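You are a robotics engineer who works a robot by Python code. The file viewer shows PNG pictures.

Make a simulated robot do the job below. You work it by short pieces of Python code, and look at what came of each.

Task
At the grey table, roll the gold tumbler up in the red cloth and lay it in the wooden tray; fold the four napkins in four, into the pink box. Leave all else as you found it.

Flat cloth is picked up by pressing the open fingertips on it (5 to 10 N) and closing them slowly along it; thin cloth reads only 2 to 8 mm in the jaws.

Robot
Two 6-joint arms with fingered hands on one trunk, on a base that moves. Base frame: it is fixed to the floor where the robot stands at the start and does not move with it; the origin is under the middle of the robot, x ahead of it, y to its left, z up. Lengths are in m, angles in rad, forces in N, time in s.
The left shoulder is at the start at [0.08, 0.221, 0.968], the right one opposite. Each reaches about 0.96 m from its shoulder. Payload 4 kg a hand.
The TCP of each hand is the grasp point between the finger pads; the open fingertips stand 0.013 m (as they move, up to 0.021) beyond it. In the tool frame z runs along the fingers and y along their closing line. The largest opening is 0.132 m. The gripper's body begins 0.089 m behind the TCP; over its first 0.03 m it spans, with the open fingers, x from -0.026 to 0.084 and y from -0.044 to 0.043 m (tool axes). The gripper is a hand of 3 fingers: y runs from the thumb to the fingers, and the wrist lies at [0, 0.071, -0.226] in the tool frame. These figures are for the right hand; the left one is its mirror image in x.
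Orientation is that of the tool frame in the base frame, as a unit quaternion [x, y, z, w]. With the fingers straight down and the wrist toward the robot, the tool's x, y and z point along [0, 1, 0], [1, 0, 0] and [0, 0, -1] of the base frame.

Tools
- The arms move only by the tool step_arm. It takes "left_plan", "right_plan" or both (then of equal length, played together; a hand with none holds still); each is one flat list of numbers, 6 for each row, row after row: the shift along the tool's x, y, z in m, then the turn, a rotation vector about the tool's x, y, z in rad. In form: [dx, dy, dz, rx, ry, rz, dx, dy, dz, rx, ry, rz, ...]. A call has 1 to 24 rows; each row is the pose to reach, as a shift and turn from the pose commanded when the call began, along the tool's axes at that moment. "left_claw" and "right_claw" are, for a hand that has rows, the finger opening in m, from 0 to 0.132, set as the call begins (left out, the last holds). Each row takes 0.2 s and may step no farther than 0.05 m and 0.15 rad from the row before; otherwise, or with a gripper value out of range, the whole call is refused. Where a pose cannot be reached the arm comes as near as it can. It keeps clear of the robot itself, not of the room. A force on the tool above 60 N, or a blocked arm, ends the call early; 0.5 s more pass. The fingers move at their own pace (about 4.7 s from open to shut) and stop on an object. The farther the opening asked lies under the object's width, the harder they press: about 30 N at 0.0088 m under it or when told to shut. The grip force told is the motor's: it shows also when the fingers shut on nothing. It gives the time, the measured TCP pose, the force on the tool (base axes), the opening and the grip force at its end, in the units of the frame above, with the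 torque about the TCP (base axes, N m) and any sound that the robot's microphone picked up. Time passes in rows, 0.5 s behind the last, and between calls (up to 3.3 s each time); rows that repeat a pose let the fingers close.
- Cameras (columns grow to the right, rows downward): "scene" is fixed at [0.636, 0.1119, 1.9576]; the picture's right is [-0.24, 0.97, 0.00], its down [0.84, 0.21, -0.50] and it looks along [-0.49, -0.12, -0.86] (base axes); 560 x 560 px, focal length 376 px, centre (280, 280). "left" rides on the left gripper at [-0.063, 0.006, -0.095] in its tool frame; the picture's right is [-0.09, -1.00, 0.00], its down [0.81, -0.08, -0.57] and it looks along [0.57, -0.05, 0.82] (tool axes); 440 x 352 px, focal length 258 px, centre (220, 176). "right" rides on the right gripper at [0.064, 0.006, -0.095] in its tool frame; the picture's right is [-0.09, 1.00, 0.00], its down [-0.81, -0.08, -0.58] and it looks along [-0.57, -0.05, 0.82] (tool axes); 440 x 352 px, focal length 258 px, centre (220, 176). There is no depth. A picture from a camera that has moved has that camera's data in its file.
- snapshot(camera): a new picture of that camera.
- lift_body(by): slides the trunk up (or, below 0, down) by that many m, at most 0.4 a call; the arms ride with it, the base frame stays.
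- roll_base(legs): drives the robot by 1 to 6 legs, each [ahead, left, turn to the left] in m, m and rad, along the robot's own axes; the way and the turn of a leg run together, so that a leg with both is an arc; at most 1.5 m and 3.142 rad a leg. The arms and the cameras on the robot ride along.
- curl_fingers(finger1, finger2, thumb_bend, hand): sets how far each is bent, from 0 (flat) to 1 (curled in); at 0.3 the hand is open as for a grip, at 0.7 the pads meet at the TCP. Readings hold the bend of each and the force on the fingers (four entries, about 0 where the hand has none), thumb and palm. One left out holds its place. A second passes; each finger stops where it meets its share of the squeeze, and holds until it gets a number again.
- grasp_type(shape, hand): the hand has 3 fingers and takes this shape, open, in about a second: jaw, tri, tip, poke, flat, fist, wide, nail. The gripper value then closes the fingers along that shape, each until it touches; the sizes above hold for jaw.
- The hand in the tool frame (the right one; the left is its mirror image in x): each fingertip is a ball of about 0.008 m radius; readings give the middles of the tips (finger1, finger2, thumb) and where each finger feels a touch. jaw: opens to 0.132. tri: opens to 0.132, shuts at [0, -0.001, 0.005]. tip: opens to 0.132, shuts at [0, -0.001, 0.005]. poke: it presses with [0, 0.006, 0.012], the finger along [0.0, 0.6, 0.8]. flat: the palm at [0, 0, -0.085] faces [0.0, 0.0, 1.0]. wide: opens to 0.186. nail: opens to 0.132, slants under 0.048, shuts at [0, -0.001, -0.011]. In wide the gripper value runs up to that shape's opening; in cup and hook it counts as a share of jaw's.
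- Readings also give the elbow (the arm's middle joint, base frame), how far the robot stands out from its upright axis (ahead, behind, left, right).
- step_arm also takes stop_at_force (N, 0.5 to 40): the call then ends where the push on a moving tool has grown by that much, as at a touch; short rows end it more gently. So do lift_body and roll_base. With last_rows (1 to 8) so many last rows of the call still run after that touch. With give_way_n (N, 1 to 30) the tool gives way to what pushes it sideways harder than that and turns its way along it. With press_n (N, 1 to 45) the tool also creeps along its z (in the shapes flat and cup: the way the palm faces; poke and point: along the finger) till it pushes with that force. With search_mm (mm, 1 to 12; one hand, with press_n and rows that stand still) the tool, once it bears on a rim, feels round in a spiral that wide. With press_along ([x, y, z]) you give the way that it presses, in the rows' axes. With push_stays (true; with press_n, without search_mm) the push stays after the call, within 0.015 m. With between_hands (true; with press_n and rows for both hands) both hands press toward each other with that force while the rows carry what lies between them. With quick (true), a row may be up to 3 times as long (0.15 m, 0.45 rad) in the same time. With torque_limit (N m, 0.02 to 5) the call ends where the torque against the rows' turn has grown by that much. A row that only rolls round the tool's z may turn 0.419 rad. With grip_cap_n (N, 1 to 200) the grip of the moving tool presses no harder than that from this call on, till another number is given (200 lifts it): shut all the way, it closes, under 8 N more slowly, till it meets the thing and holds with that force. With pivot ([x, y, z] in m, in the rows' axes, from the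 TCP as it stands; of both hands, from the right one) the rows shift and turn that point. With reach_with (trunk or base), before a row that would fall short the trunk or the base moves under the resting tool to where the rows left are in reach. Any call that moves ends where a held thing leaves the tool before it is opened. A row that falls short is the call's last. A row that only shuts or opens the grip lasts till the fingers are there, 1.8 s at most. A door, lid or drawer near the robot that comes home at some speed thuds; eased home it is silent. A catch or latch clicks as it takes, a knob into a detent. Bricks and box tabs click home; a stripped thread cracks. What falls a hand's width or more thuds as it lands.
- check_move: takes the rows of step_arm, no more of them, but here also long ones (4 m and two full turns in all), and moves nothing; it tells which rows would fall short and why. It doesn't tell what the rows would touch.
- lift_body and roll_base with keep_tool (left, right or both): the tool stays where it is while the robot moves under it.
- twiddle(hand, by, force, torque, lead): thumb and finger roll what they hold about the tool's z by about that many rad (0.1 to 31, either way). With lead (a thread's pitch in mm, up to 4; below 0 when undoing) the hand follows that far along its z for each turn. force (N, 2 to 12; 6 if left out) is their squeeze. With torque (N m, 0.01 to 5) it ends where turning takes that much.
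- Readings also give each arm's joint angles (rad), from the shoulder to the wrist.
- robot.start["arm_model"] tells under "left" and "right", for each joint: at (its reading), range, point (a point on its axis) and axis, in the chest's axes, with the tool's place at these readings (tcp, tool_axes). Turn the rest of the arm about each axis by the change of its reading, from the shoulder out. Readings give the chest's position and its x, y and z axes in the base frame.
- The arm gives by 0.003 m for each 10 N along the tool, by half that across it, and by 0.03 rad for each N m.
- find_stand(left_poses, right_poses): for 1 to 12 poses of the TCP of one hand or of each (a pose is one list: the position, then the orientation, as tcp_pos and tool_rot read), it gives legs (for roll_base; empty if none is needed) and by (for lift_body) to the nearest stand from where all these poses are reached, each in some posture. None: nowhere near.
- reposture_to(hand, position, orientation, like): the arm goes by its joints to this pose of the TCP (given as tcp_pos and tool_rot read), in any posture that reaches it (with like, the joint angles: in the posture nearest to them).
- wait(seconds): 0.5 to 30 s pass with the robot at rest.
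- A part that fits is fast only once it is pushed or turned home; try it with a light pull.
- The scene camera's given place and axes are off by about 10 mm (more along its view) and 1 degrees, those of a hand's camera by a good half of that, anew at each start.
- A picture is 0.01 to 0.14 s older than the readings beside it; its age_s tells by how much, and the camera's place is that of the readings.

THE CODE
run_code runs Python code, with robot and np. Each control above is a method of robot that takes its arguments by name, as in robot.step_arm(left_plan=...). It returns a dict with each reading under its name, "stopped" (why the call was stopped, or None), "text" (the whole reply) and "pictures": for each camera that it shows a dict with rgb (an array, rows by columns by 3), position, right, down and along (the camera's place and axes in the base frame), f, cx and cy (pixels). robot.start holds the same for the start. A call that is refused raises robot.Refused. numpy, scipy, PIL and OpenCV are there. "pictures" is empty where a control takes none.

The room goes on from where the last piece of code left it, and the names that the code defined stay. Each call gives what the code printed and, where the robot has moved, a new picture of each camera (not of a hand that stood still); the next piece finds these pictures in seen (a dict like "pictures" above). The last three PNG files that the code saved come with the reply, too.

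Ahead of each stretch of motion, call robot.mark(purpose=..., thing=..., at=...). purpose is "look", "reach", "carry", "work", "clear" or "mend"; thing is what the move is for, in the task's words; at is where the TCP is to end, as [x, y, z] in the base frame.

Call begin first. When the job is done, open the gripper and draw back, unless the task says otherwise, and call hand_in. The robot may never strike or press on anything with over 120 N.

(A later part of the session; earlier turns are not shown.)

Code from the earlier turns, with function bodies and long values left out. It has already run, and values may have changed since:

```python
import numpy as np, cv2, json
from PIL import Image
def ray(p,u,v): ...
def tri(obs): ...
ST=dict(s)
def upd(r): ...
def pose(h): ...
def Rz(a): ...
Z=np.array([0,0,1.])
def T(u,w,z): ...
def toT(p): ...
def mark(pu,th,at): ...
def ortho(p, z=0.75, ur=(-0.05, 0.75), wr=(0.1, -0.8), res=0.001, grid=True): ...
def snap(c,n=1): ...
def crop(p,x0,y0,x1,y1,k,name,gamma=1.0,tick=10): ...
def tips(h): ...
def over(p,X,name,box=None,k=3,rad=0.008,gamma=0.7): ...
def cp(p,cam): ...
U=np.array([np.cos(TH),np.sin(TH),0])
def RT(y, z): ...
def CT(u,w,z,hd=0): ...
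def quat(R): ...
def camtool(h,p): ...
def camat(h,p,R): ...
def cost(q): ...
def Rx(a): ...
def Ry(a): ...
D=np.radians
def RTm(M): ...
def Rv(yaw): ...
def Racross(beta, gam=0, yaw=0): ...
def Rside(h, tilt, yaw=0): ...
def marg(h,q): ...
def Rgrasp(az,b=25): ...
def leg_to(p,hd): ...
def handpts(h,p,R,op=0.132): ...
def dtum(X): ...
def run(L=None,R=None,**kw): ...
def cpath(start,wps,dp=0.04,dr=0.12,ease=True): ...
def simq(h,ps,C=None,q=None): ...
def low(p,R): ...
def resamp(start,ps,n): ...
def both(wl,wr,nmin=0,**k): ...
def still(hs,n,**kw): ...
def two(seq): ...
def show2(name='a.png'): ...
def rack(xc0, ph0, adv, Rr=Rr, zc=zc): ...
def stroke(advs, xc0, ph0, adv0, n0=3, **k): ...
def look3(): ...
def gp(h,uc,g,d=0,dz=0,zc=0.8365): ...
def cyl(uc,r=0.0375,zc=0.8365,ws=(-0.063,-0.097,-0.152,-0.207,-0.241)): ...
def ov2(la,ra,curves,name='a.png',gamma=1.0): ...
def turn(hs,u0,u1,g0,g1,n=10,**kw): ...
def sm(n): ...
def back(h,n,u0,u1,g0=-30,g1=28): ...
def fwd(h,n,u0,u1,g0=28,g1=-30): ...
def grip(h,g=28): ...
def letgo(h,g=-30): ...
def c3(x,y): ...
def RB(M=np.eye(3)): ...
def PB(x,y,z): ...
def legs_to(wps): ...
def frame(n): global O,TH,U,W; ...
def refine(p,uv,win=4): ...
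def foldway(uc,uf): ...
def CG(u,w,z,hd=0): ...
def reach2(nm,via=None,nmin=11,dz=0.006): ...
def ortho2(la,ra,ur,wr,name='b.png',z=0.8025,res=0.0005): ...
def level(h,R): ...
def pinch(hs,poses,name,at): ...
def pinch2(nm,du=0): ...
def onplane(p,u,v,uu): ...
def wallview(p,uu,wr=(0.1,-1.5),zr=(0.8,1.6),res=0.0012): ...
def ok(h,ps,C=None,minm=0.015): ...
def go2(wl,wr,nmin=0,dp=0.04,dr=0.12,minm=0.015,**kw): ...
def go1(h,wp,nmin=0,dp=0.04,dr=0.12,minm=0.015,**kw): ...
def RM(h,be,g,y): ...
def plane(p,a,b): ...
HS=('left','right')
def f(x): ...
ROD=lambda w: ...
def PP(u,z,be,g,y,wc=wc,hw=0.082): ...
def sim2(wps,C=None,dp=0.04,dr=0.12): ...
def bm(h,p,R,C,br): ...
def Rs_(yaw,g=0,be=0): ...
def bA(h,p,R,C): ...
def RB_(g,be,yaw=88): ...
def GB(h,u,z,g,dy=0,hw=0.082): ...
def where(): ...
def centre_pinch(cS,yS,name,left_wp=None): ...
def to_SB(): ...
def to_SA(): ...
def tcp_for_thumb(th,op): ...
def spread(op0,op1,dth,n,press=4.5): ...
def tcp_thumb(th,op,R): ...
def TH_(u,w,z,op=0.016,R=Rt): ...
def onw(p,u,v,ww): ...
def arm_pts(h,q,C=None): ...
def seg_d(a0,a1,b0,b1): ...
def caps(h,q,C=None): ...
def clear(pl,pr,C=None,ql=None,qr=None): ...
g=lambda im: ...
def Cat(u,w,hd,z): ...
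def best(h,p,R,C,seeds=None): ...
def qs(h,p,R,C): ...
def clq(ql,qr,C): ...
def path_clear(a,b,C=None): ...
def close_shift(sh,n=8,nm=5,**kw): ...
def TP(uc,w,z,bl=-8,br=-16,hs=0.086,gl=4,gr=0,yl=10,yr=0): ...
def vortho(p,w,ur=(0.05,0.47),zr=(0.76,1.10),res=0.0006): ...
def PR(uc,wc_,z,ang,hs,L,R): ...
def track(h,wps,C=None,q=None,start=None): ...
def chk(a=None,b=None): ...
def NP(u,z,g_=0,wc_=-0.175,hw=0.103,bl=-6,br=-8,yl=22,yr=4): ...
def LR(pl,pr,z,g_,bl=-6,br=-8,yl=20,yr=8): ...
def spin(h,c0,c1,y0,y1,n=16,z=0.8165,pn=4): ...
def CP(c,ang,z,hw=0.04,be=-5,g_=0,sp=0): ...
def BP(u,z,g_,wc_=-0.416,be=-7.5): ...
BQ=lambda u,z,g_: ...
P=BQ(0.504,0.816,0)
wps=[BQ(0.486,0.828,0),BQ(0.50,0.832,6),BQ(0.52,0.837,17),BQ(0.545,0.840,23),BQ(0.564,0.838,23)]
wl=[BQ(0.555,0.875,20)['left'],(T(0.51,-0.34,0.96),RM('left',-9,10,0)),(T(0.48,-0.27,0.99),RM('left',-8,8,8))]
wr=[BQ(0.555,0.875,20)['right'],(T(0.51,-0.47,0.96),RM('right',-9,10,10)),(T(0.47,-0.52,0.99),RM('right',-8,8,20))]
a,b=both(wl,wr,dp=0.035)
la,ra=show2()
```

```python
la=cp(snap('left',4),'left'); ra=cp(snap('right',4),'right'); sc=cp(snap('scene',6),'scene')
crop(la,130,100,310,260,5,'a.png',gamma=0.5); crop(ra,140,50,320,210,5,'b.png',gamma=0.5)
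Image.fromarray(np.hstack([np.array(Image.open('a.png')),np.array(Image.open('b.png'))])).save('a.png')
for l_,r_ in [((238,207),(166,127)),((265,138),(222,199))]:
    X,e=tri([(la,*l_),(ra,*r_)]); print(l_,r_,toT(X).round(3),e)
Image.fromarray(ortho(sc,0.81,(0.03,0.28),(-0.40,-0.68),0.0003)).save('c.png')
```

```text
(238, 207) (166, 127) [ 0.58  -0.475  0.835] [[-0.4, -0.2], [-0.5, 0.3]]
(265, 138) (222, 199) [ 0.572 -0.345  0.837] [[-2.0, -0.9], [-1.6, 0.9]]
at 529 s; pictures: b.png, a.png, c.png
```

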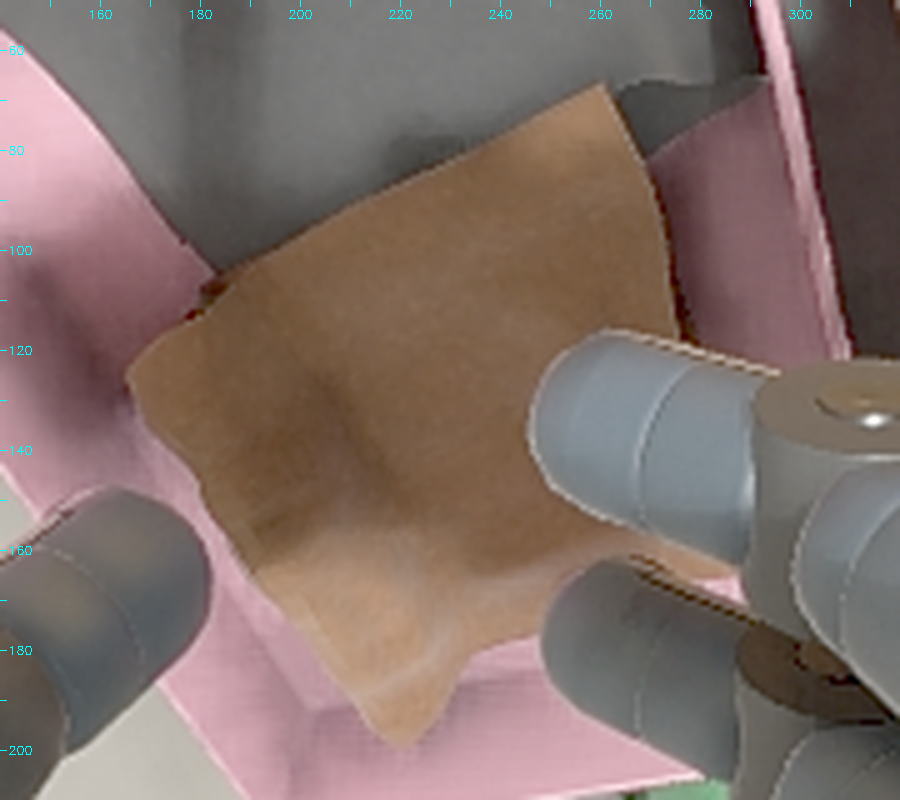

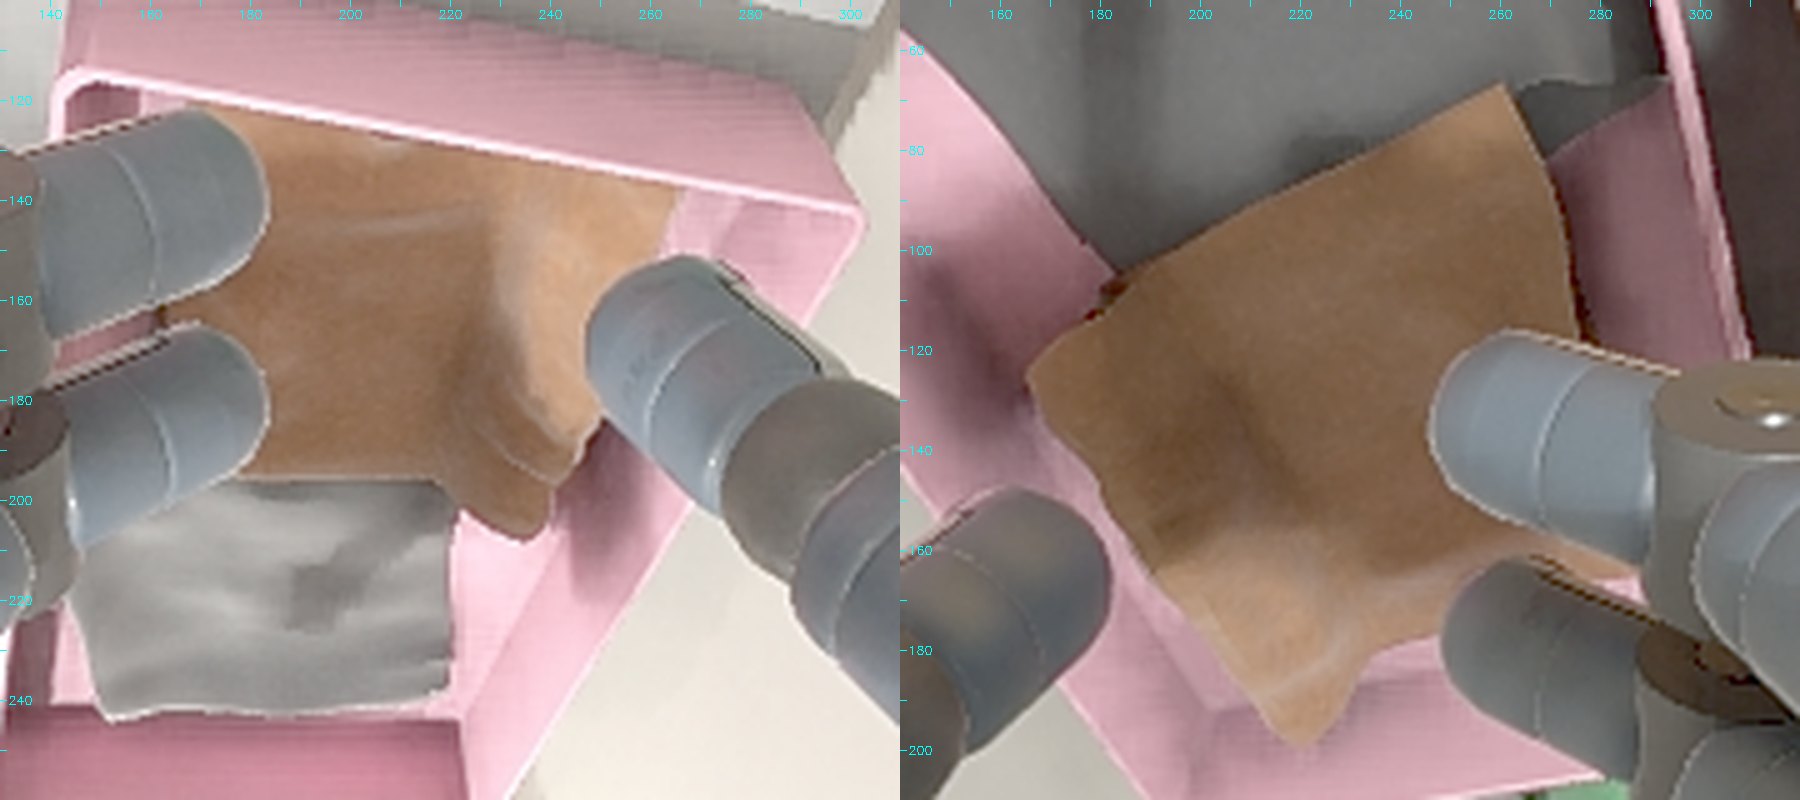

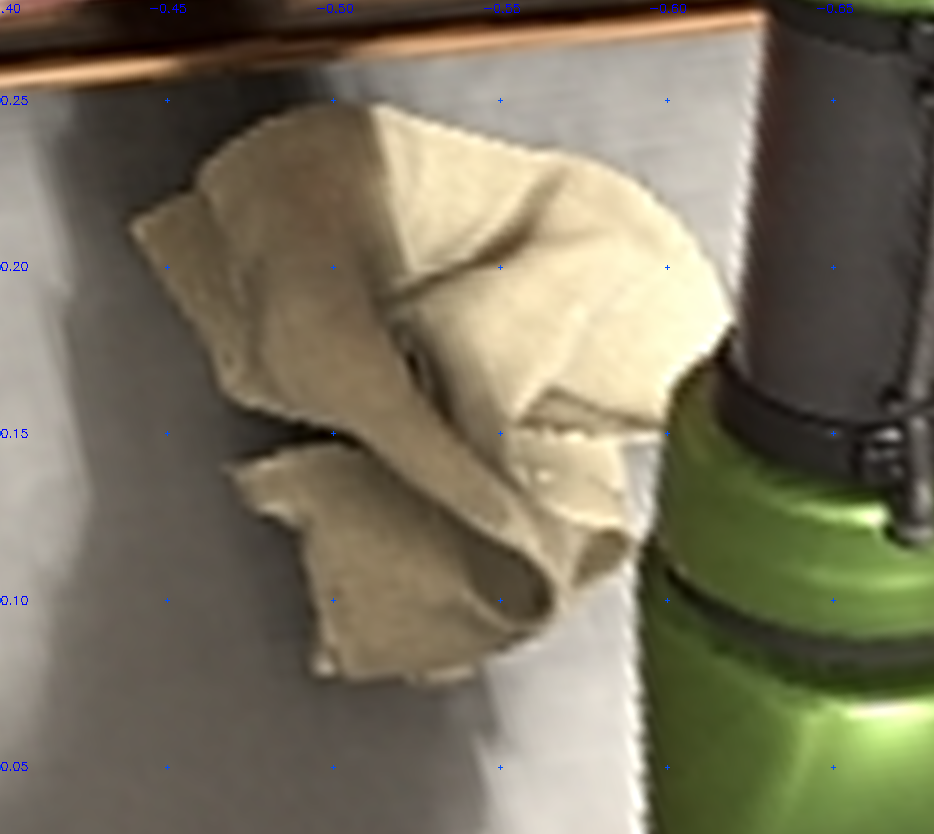

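```python
lg0=la
wl=[(T(0.485,-0.20,0.945),RM('left',-4,6,12))]
wr=[(T(0.40,-0.47,0.99),RM('right',-10,8,18)),(T(0.34,-0.42,0.985),RM('right',-14,6,16))]
a,b=both(wl,wr,dp=0.035)
print(path_clear(a,b)); assert ok('left',a) and ok('right',b)
mark('reach','green napkin',T(0.50,-0.24,0.815))
r=run(L=a,R=b)
la=cp(snap('left',4),'left'); lg1=la
crop(la,130,0,440,230,5,'a.png',gamma=0.7)
Image.fromarray(np.hstack([g(ortho(p,0.805,(0.44,0.64),(-0.06,-0.32),0.00032)) for p in(lg0,la)])).save('b.png')
```

```text
[0.153 0.153 0.153 0.154 0.154 0.155]
left n 6 err 0.0000 margin 0.32 maxdq 0.03 qend [-0.2   0.24  1.62 -0.27 -1.1  -2.68]
right n 6 err 0.0000 margin 0.35 maxdq 0.07 qend [-0.34 -0.1   2.14 -0.28 -1.25 -2.47]
t 530.9 stopped None base [0.2317, -0.0823, 0.108] chest [0.2364, -0.0824, 1.4526] {}
  left [0.8473, 0.1215, 0.9452] [0.81, -0.583, 0.057, -0.023] F [0.0, -0.1, 0.2] open 0.03 grip 0.1 q [-0.197, 0.243, 0.0, 1.628, -0.272, -1.112, -2.684]
  right [0.7279, -0.1146, 0.9852] [-0.645, 0.753, 0.038, 0.124] F [-0.4, -1.1, -0.7] open 0.0294 grip 0.1 q [-0.344, -0.106, 0.0, 2.147, -0.29, -1.257, -2.466]
at 531 s; pictures: scene, right, left, a.png, b.png
```

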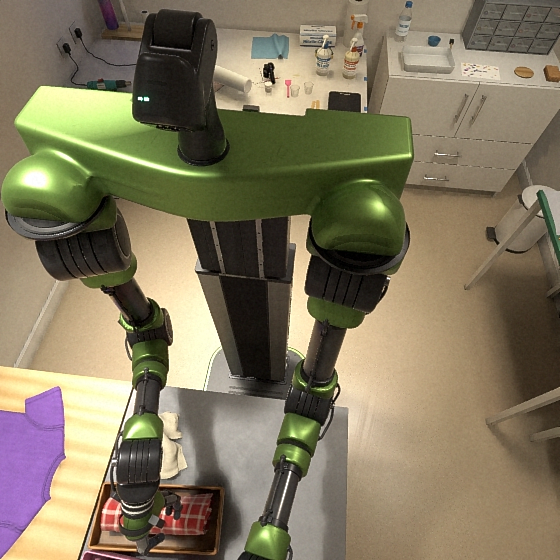

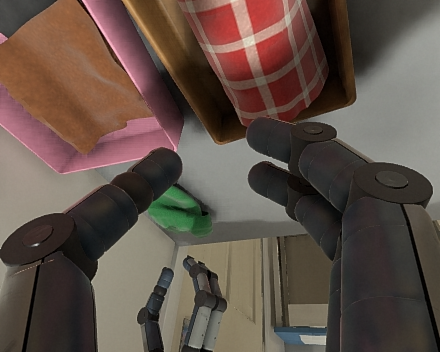

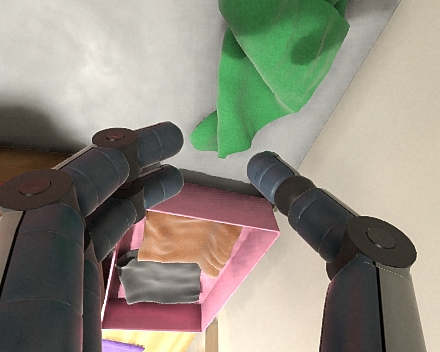

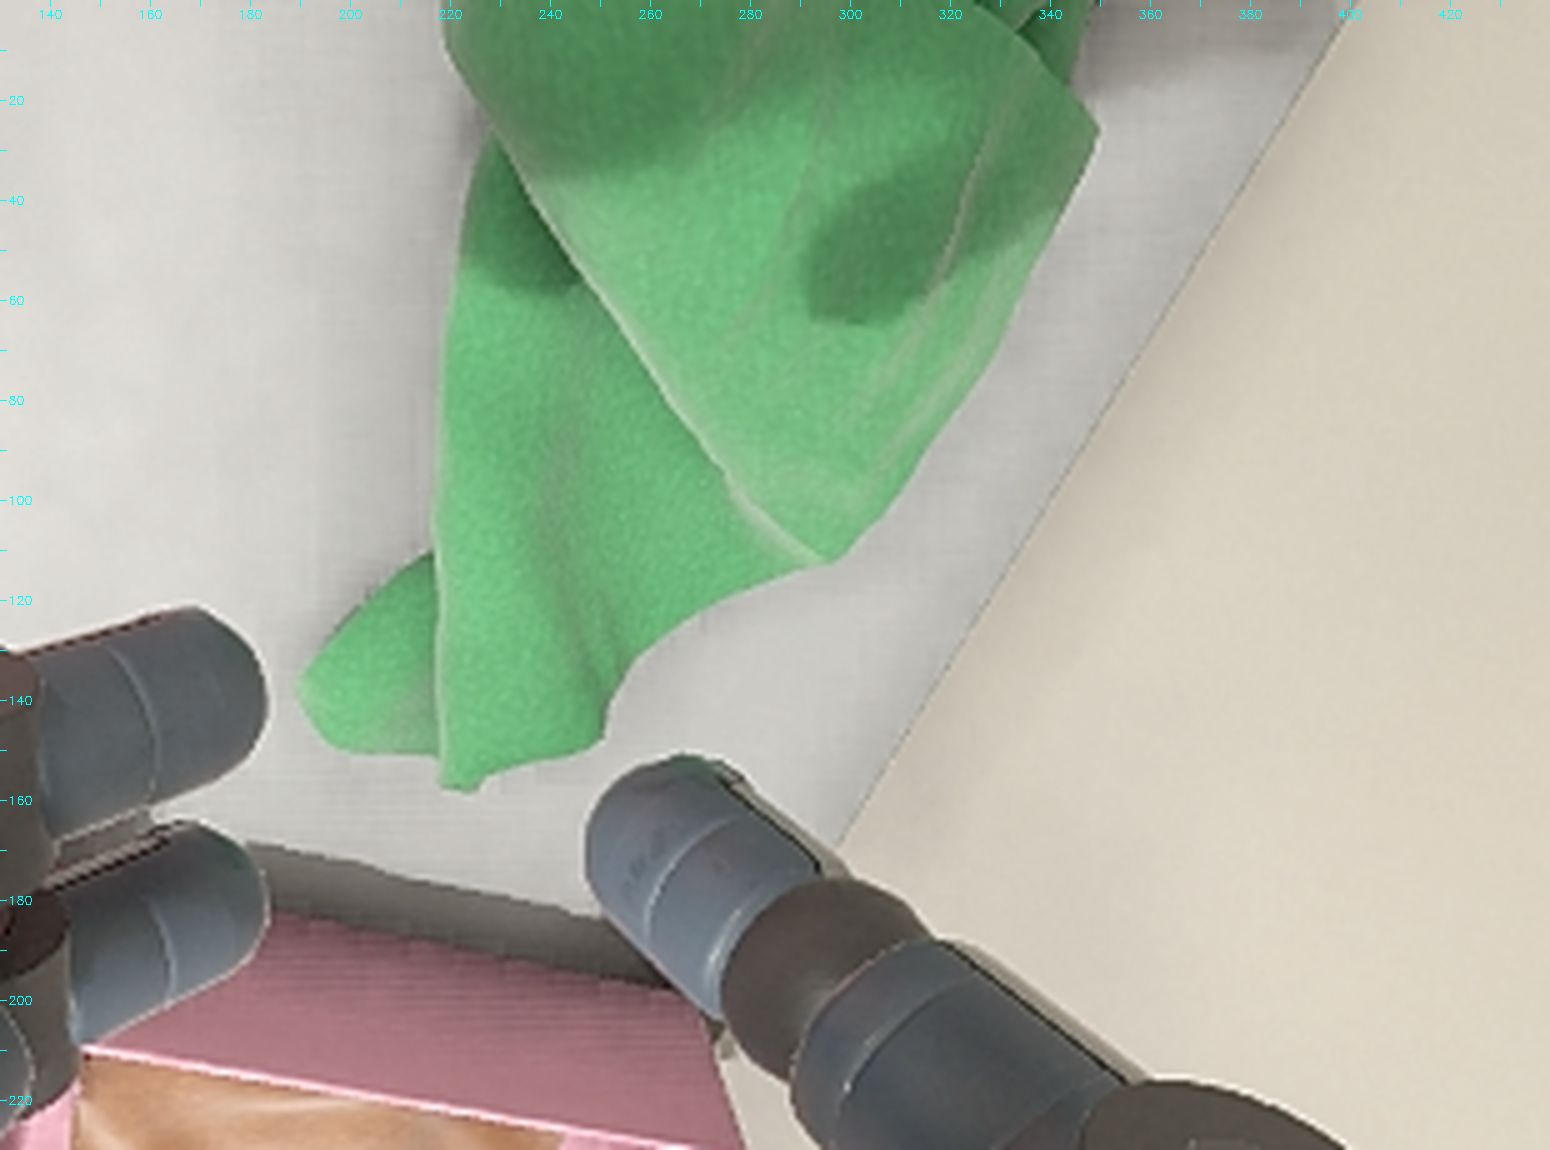

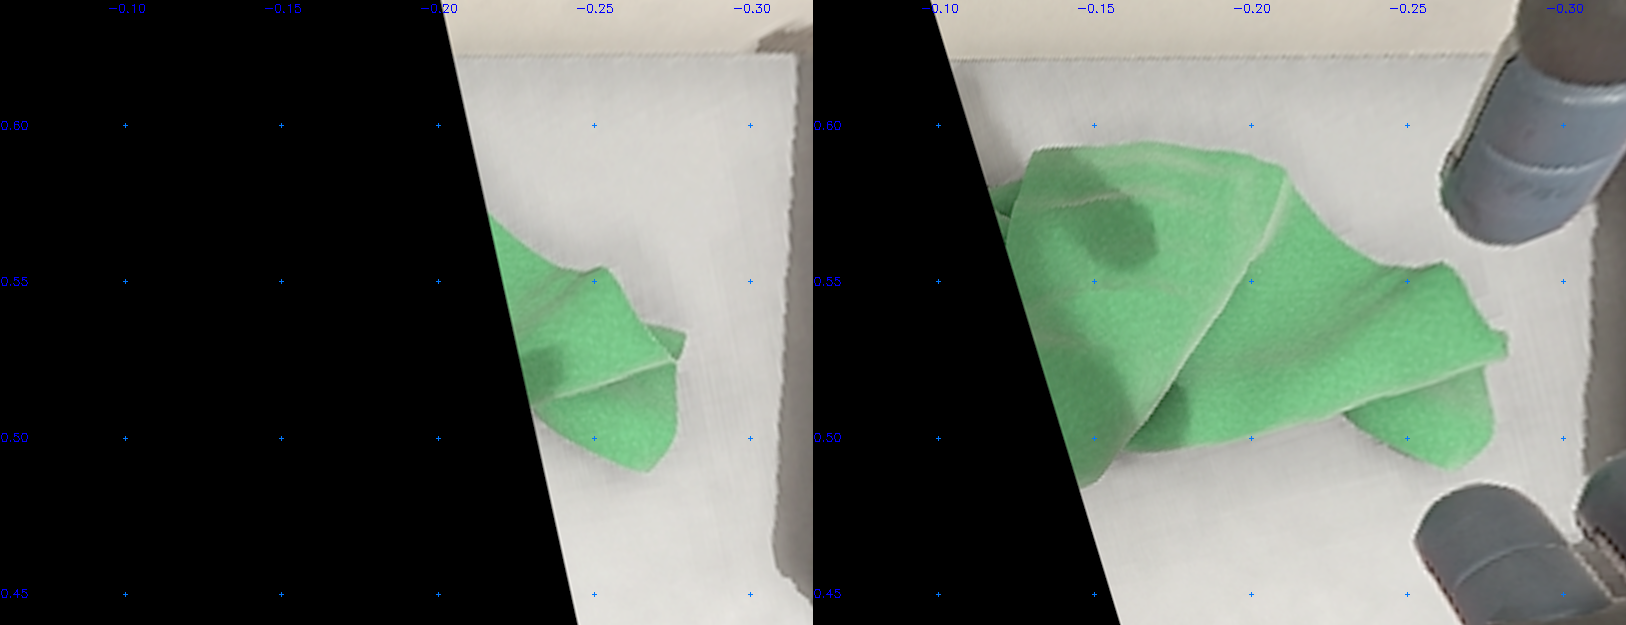

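```python
RL=level('left',RM('left',0,0,25))
cpt=np.array([0.5095,-0.2575])
r=go1('left',[(T(cpt[0]-0.004,cpt[1]+0.008,0.865),RL),(T(*cpt,0.835),RL)],dp=0.03,left_claw=0.021)
la=cp(snap('left',3),'left'); print(toT(tips('left')).round(4).tolist())
tp=tips('left').copy(); tp[:,2]=0.81
over(la,tp,'a.png',box=(110,20,340,240),k=5)
```

```text
left n 5 err 0.0000 margin 0.44 maxdq 0.16 qend [-0.33  0.48  0.97 -0.55 -0.99 -2.18]
t 532.3 stopped None base [0.2316, -0.0822, 0.108] chest [0.2368, -0.0826, 1.4526] {}
  left [0.8775, 0.0653, 0.8356] [0.872, -0.489, -0.003, 0.003] F [0.6, -0.6, 0.1] open 0.021 grip 0.1 q [-0.328, 0.473, 0.0, 0.995, -0.55, -1.004, -2.187]
[[0.4871, -0.2552, 0.8304], [0.4965, -0.2769, 0.8308], [0.5257, -0.2506, 0.8309]]
at 532 s; pictures: scene, left, a.png
```

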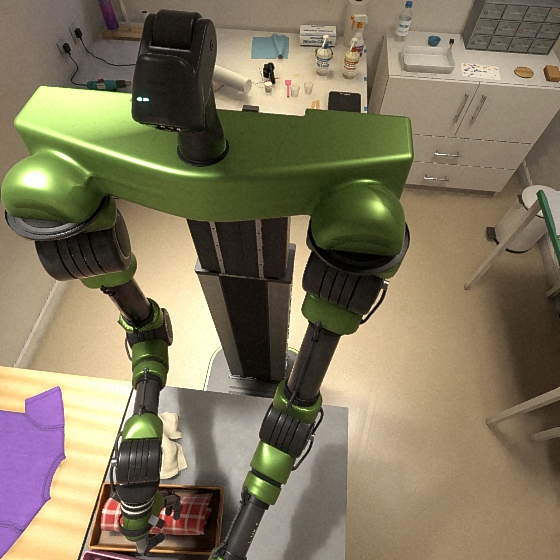

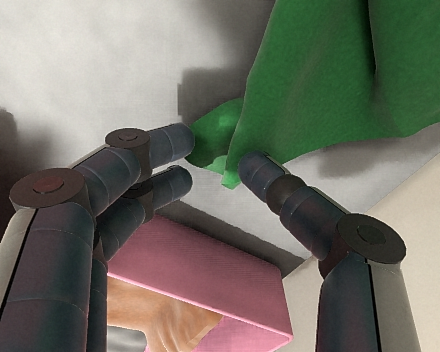

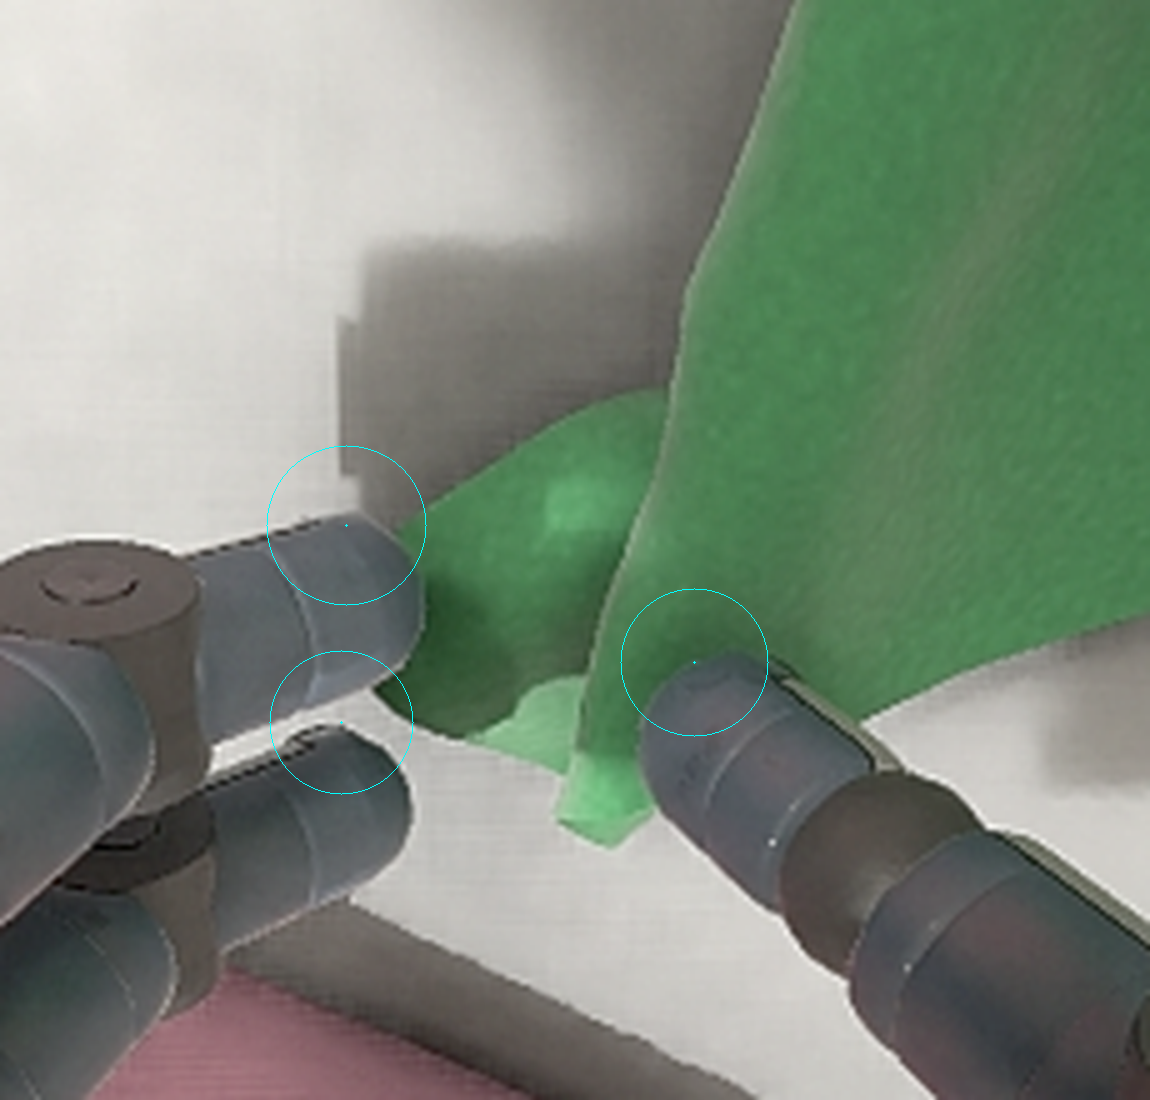

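```python
RL=level('left',RM('left',0,0,25))
cpt=np.array([0.515,-0.254])
mark('work','green napkin',T(*cpt,0.815))
r=run(L=[(T(*cpt,0.826),RL),(T(*cpt,0.818),RL)],left_claw=0.028)
r=still(['left'],4,press_n=6); print(toT(tips('left')).round(4).tolist())
r=still(['left'],8,press_n=6,grip_cap_n=10,left_claw=0.0); print(ST['left_fingertips'])
la=cp(snap('left'),'left'); crop(la,110,20,340,240,5,'a.png',gamma=0.6)
```

```text
t 533.3 stopped None base [0.2316, -0.0822, 0.108] chest [0.2364, -0.0827, 1.4526] {}
  left [0.8831, 0.0704, 0.8175] [0.872, -0.49, -0.002, 0.01] F [0.4, -0.3, 0.7] open 0.0283 grip 0.1 q [-0.312, 0.513, 0.0, 0.878, -0.557, -0.932, -2.159]
t 534.3 stopped None base [0.2316, -0.0822, 0.108] chest [0.2356, -0.0826, 1.4528] {}
  left [0.8841, 0.0705, 0.8153] [0.872, -0.49, -0.002, 0.007] F [0.1, 1.0, 7.0] open 0.0286 grip 0.1 q [-0.314, 0.52, 0.0, 0.857, -0.569, -0.918, -2.147]
[[0.4909, -0.2523, 0.8096], [0.5004, -0.274, 0.8098], [0.5362, -0.2439, 0.8119]]
t 537.9 stopped None base [0.2316, -0.0822, 0.108] chest [0.2359, -0.0829, 1.4527] {}
  left [0.8839, 0.0699, 0.8158] [0.872, -0.49, -0.002, 0.01] F [0.4, -0.7, 5.6] open 0.0 grip 10.5 q [-0.312, 0.518, 0.0, 0.862, -0.56, -0.922, -2.152]
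[[-0.012, 0.0065, 0.0058], [0.0117, 0.0046, 0.0057], [0.0004, -0.009, 0.0033]]
at 538 s; pictures: scene, left, a.png
```

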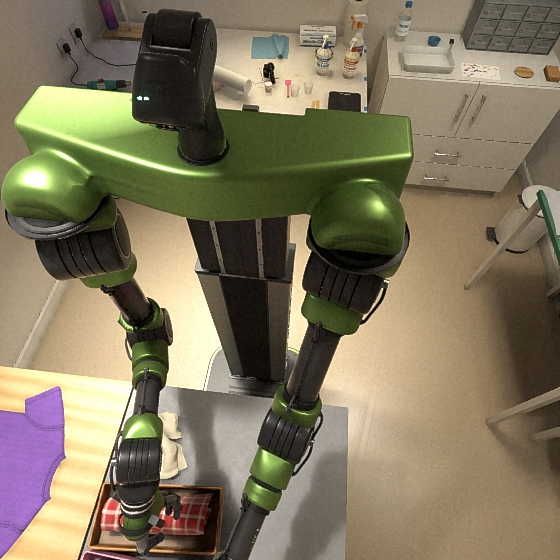

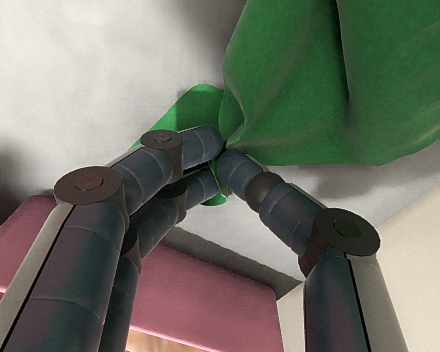

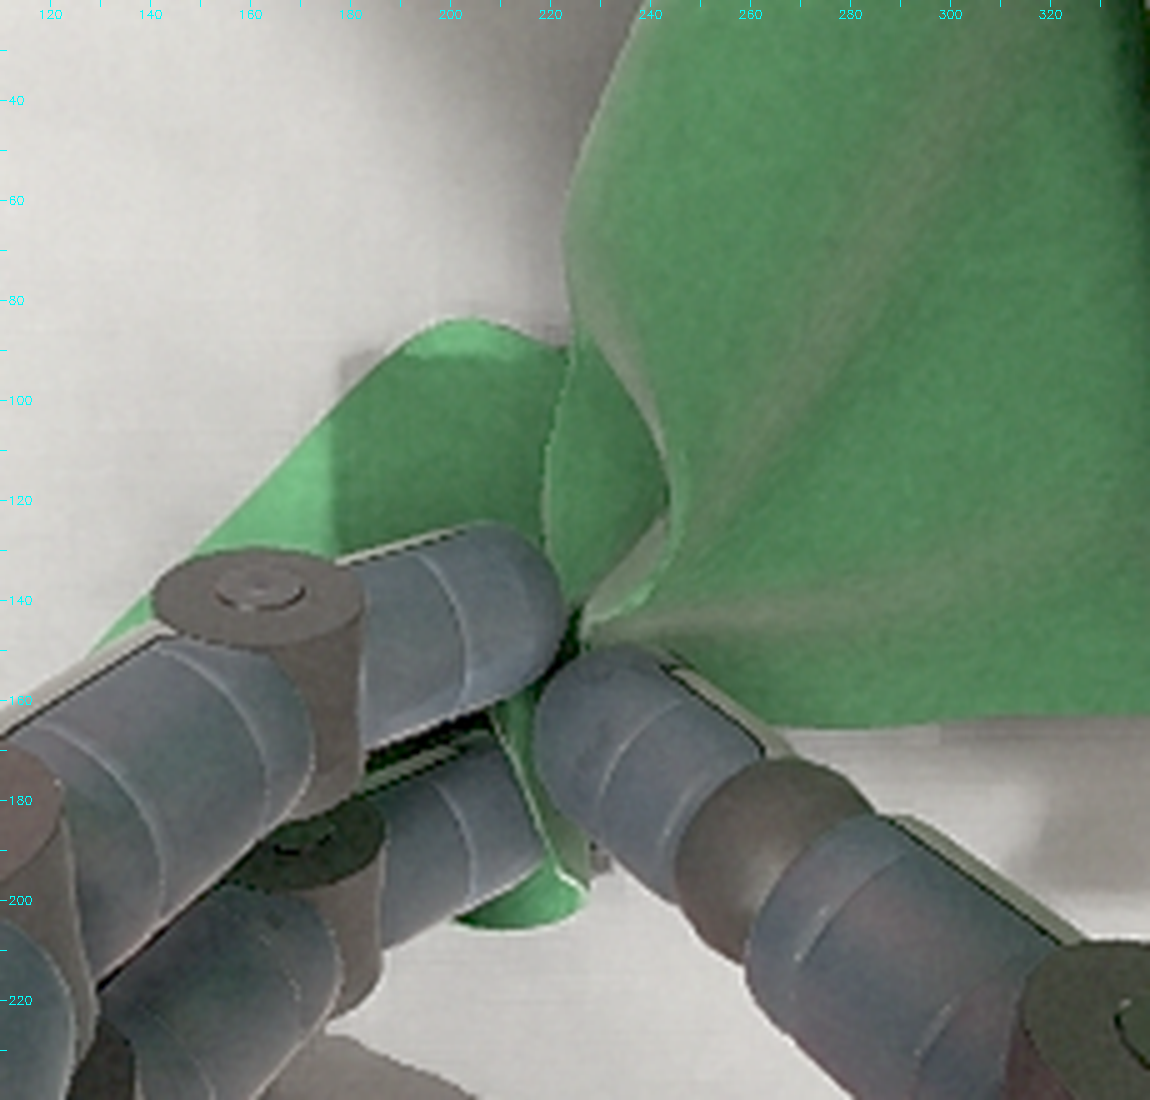

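```python
mark('carry','green napkin',T(0.37,-0.12,1.17))
r=upd(robot.lift_body(by=0.10)); where()
wl=[(T(0.48,-0.21,1.02),RM('left',0,0,25)),(T(0.40,-0.14,1.13),RM('left',-2,0,28)),(T(0.37,-0.12,1.17),RM('left',-4,0,32))]
wr=[(T(0.29,-0.37,1.04),RM('right',-36,4,28)),(T(0.25,-0.275,0.96),RM('right',-68,0,42))]
a,b=both(wl,wr,dp=0.03)
print(path_clear(a,b)); assert ok('left',a) and ok('right',b)
t=chk(a,b); assert 'every row' in t
r=run(L=a,R=b)
la,ra=show2()
```

```text
stand [-0.1498 -0.331 ] -0.38 chest z 1.553 [[0.5156, -0.2544, 0.9116], [0.3403, -0.4202, 1.084]]
[0.112 0.121 0.132 0.145 0.158 0.168 0.175 0.182 0.188 0.186 0.186 0.186]
left n 12 err 0.0000 margin 0.31 maxdq 0.17 qend [-0.08  0.15  2.17 -0.35 -1.7  -2.63]
right n 12 err 0.0000 margin 0.40 maxdq 0.32 qend [-0.94 -0.37  1.62 -1.48 -0.79 -0.08]
every row is in reach
left fingertips at the last pose, as now bent (base frame): [[0.714, 0.194, 1.167], [0.727, 0.174, 1.167], [0.728, 0.19, 1.169]]
right fingertips at the last pose, as now bent (base frame): [[0.604, 0.033, 0.948], [0.609, 0.04, 0.97], [0.644, 0.009, 0.96]]
t 543.1 stopped None base [0.2316, -0.0822, 0.108] chest [0.2355, -0.0823, 1.5529] {}
  left [0.7234, 0.1859, 1.172] [0.901, -0.433, 0.031, 0.013] F [0.4, -0.5, -0.5] open 0.0 grip 10.1 q [-0.094, 0.154, 0.0, 2.182, -0.367, -1.707, -2.628]
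  right [0.6218, 0.0201, 0.9615] [-0.381, 0.735, 0.257, 0.498] F [-0.8, -2.4, -2.7] open 0.0294 grip 0.0 q [-0.942, -0.374, 0.0, 1.621, -1.482, -0.796, -0.077]
at 544 s; pictures: scene, right, left, a.png
```

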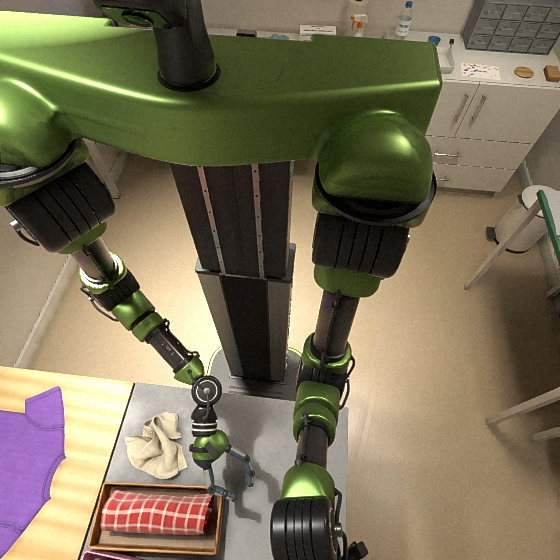

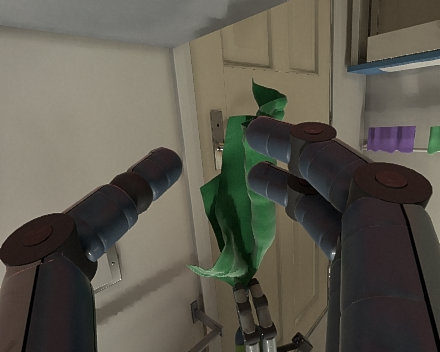

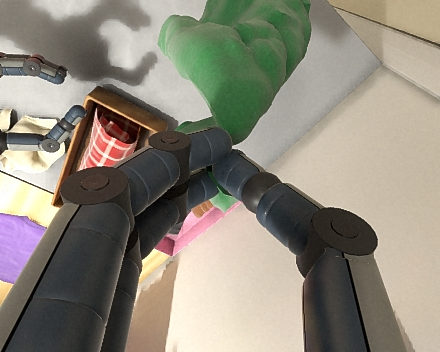

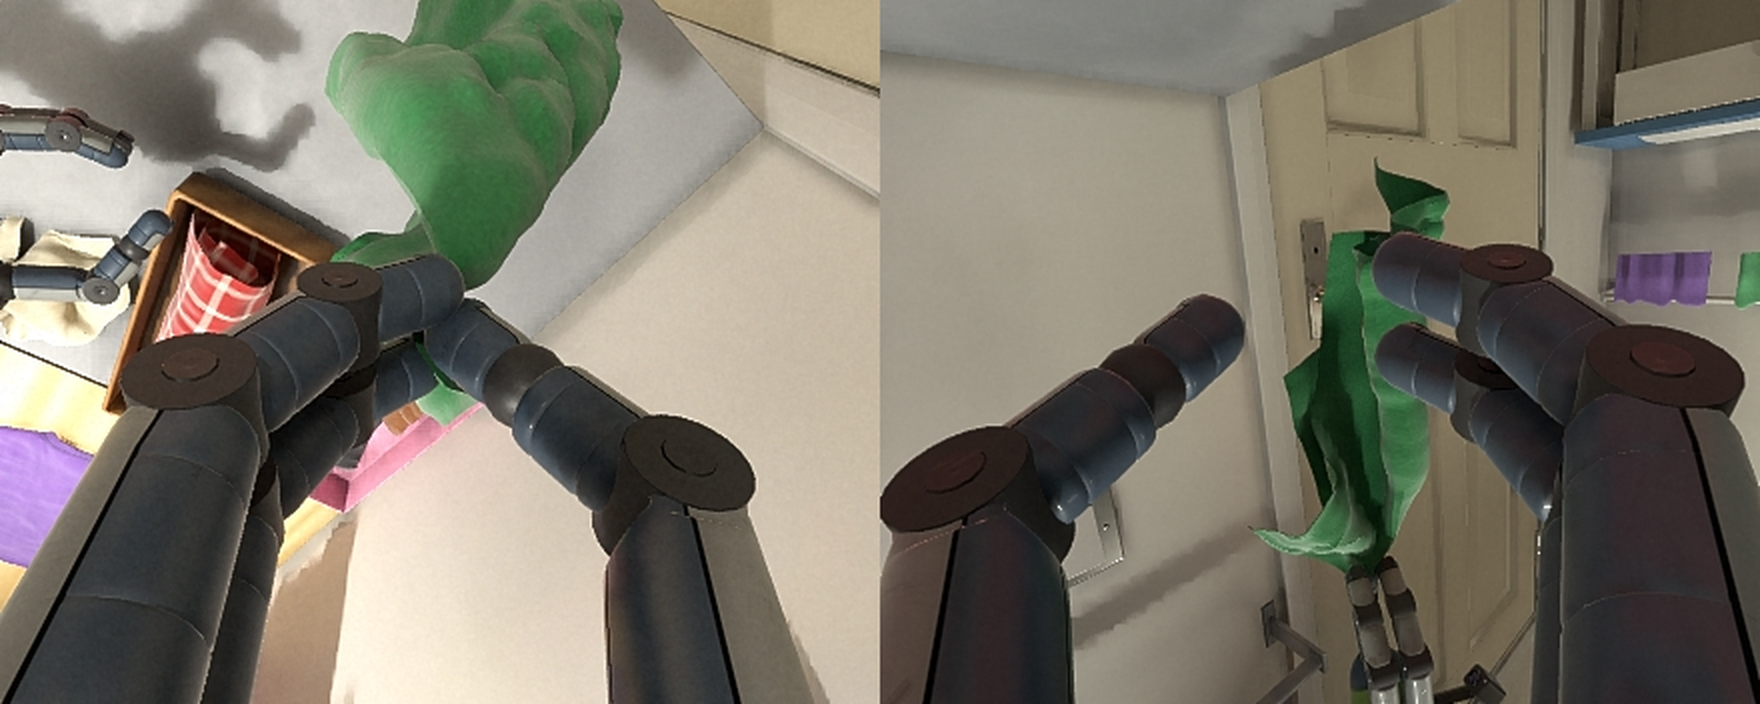

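```python
la=cp(snap('left'),'left'); ra=cp(snap('right'),'right'); rg0=ra
crop(ra,170,60,310,300,5,'b.png',gamma=0.5)
for px in [(248,79),(285,98),(203,189),(186,266),(226,116)]:
    o,d=ray(ra,*px); print(px,[toT(o+d*t).round(3).tolist() for t in (0.28,0.34,0.40)])
```

```text
(248, 79) [[0.339, -0.132, 0.906], [0.375, -0.085, 0.899], [0.412, -0.038, 0.892]]
(285, 98) [[0.31, -0.111, 0.928], [0.34, -0.059, 0.926], [0.37, -0.007, 0.923]]
(203, 189) [[0.374, -0.177, 1.015], [0.418, -0.139, 1.031], [0.462, -0.102, 1.048]]
(186, 266) [[0.366, -0.217, 1.085], [0.408, -0.188, 1.116], [0.451, -0.159, 1.148]]
(226, 116) [[0.36, -0.147, 0.941], [0.4, -0.103, 0.941], [0.441, -0.059, 0.941]]
at 546 s; pictures: b.png
```

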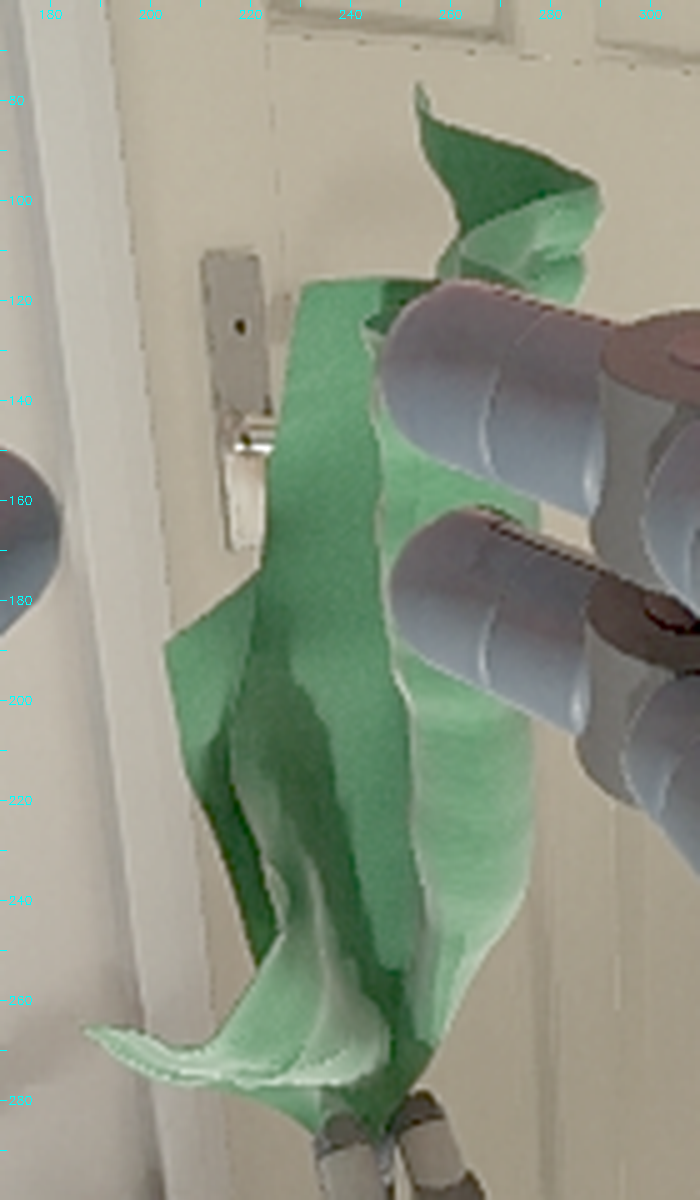

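```python
wl=[(T(0.375,-0.135,1.20),RM('left',-8,0,72))]
wr=[(T(0.285,-0.215,0.93),RM('right',-80,0,36))]
a,b=both(wl,wr,dp=0.02,dr=0.07)
print(path_clear(a,b)); assert ok('left',a) and ok('right',b)
t=chk(a,b); assert 'every row' in t
mark('reach','green napkin',T(0.35,-0.1,0.94))
r=run(L=a,R=b)
la,ra=show2()
```

```text
[0.186 0.187 0.188 0.189 0.191 0.193 0.195 0.197 0.2   0.201 0.203]
left n 11 err 0.0025 margin 0.00 maxdq 0.06 qend [-0.2   0.27  2.11 -0.77 -2.01 -2.1 ]
Traceback (most recent call last):
  File "code237", line 4, in <module>
    print(path_clear(a,b)); assert ok('left',a) and ok('right',b)
                                   ^^^^^^^^^^^^^^^^^^^^^^^^^^^^^^
AssertionError
at 546 s; pictures: none, as the robot has not moved
```

```python
wl=[(T(0.375,-0.145,1.20),RM('left',-18,0,70))]
a,b=both(wl,wr,dp=0.02,dr=0.07)
print(path_clear(a,b)); assert ok('left',a) and ok('right',b)
t=chk(a,b); assert 'every row' in t
mark('reach','green napkin',T(0.35,-0.1,0.94))
r=run(L=a,R=b)
la,ra=show2()
```

```text
[0.187 0.188 0.189 0.191 0.193 0.195 0.197 0.199 0.202 0.203 0.204]
left n 11 err 0.0000 margin 0.12 maxdq 0.06 qend [-0.21  0.17  2.22 -0.69 -1.89 -1.99]
right n 11 err 0.0000 margin 0.80 maxdq 0.07 qend [-0.88 -0.14  1.17 -2.03 -0.72  0.57]
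every row is in reach
left fingertips at the last pose, as now bent (base frame): [[0.721, 0.163, 1.192], [0.743, 0.156, 1.198], [0.734, 0.169, 1.197]]
right fingertips at the last pose, as now bent (base frame): [[0.632, 0.096, 0.917], [0.634, 0.1, 0.94], [0.674, 0.074, 0.929]]
t 548.7 stopped None base [0.2316, -0.0822, 0.108] chest [0.2357, -0.0821, 1.5529] {}
  left [0.7314, 0.1637, 1.1996] [0.981, -0.115, 0.154, 0.017] F [0.4, -0.5, -0.2] open 0.0 grip 10.3 q [-0.211, 0.166, 0.0, 2.231, -0.695, -1.894, -1.991]
  right [0.6506, 0.0825, 0.9297] [-0.386, 0.661, 0.325, 0.556] F [-0.8, -2.8, -3.4] open 0.0294 grip 0.0 q [-0.881, -0.145, 0.0, 1.178, -2.032, -0.724, 0.571]
at 549 s; pictures: scene, right, left, a.png
```

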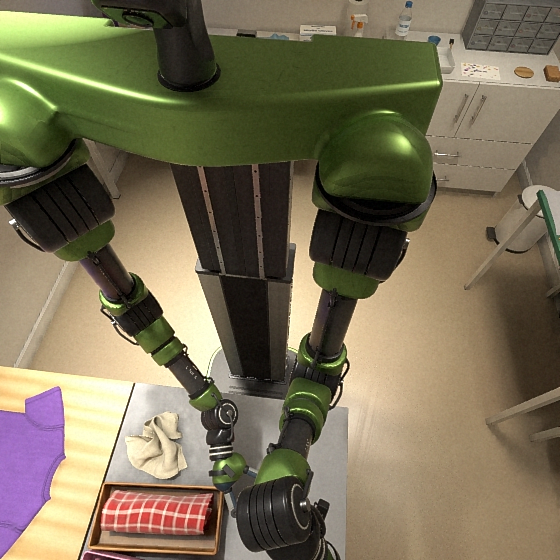

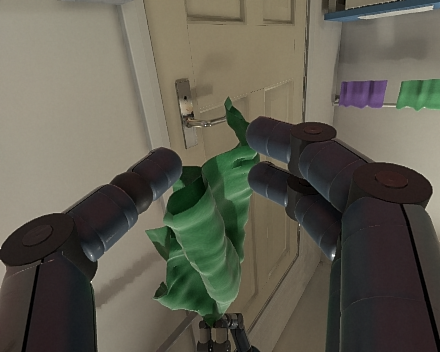

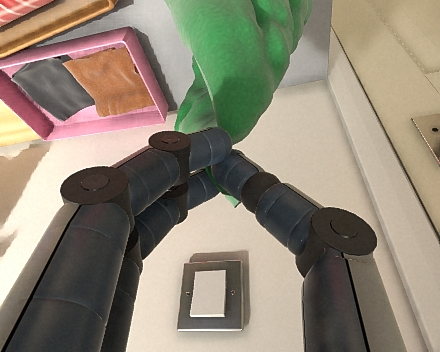

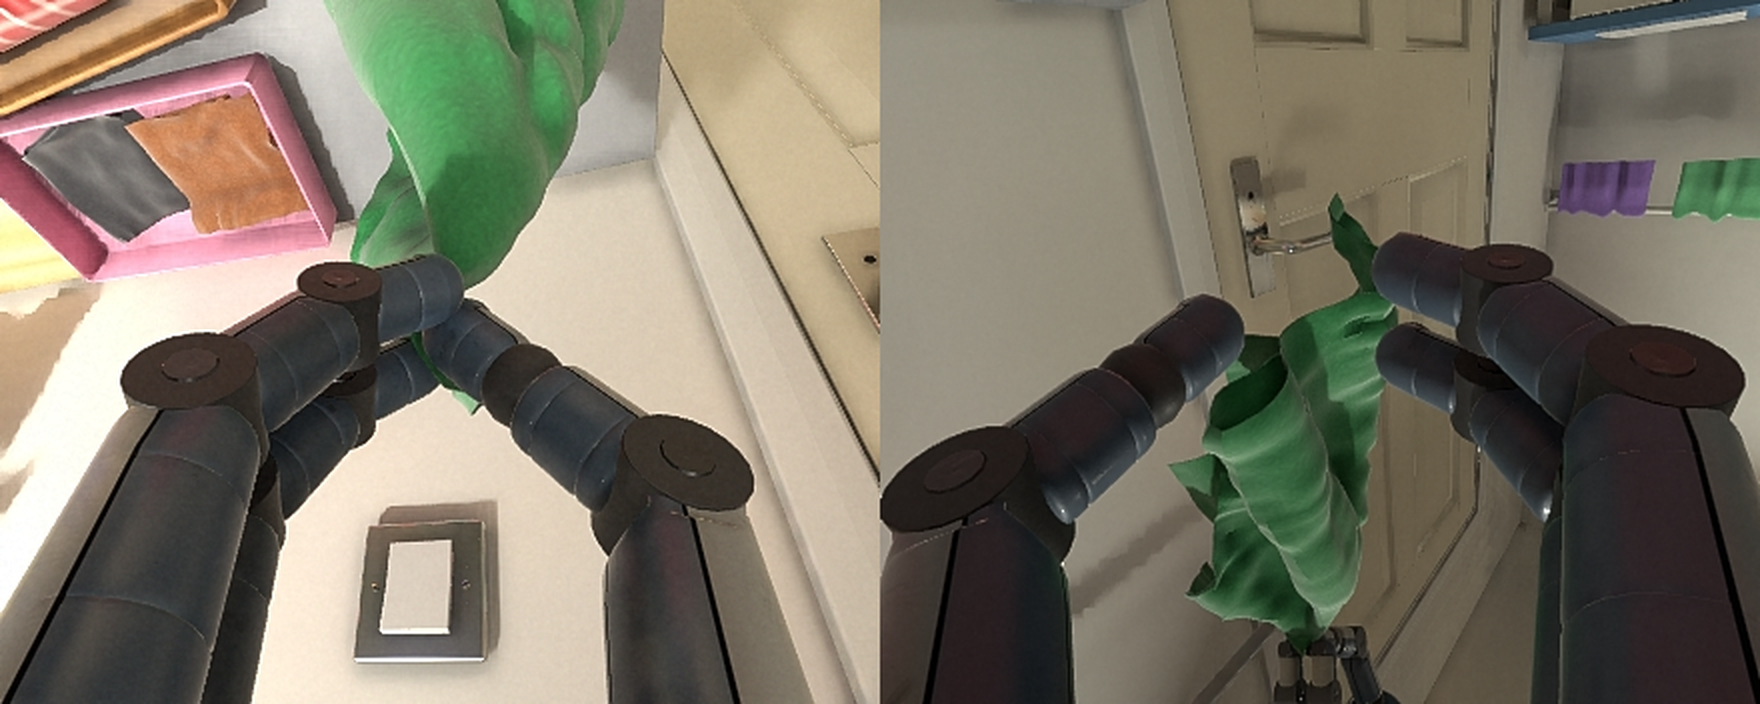

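```python
ra=cp(snap('right'),'right'); rg1=ra
p0=T(0.37,-0.12,1.172); p1=pose('left')[0]; Rr_=Rz(D(38))
rv=dict(rg0); rv['position']=p1+Rr_@(np.array(rg0['position'])-p0)
for k in('right','down','along'): rv[k]=Rr_@np.array(rg0[k])
X,e=tri([(rv,251,78),(ra,229,97)]); print(toT(X).round(3),e)
crop(ra,190,80,290,200,8,'b.png',gamma=0.45)
Rr=RM('right',-80,0,40); tg=X+Z*0.02-Rr[:,2]*0.065
print(toT(tg).round(3))
r=go1('right',[(tg,Rr)],dp=0.025)
ra=cp(snap('right'),'right'); crop(ra,150,40,310,240,5,'a.png',gamma=0.45)
```

```text
[ 0.355 -0.104  0.923] [[-0.8, -1.8], [1.2, 2.6]]
[ 0.313 -0.153  0.954]
right n 4 err 0.0000 margin 0.89 maxdq 0.07 qend [-0.98  0.01  1.1  -1.82 -0.84  0.39]
t 551.7 stopped None base [0.2316, -0.0822, 0.108] chest [0.2358, -0.0816, 1.5529] {}
  right [0.6722, 0.1478, 0.954] [-0.362, 0.674, 0.306, 0.566] F [-1.1, -2.8, -2.9] open 0.0294 grip 0.1 q [-0.981, 0.007, 0.0, 1.108, -1.822, -0.836, 0.391]
at 552 s; pictures: scene, right, b.png, a.png
```

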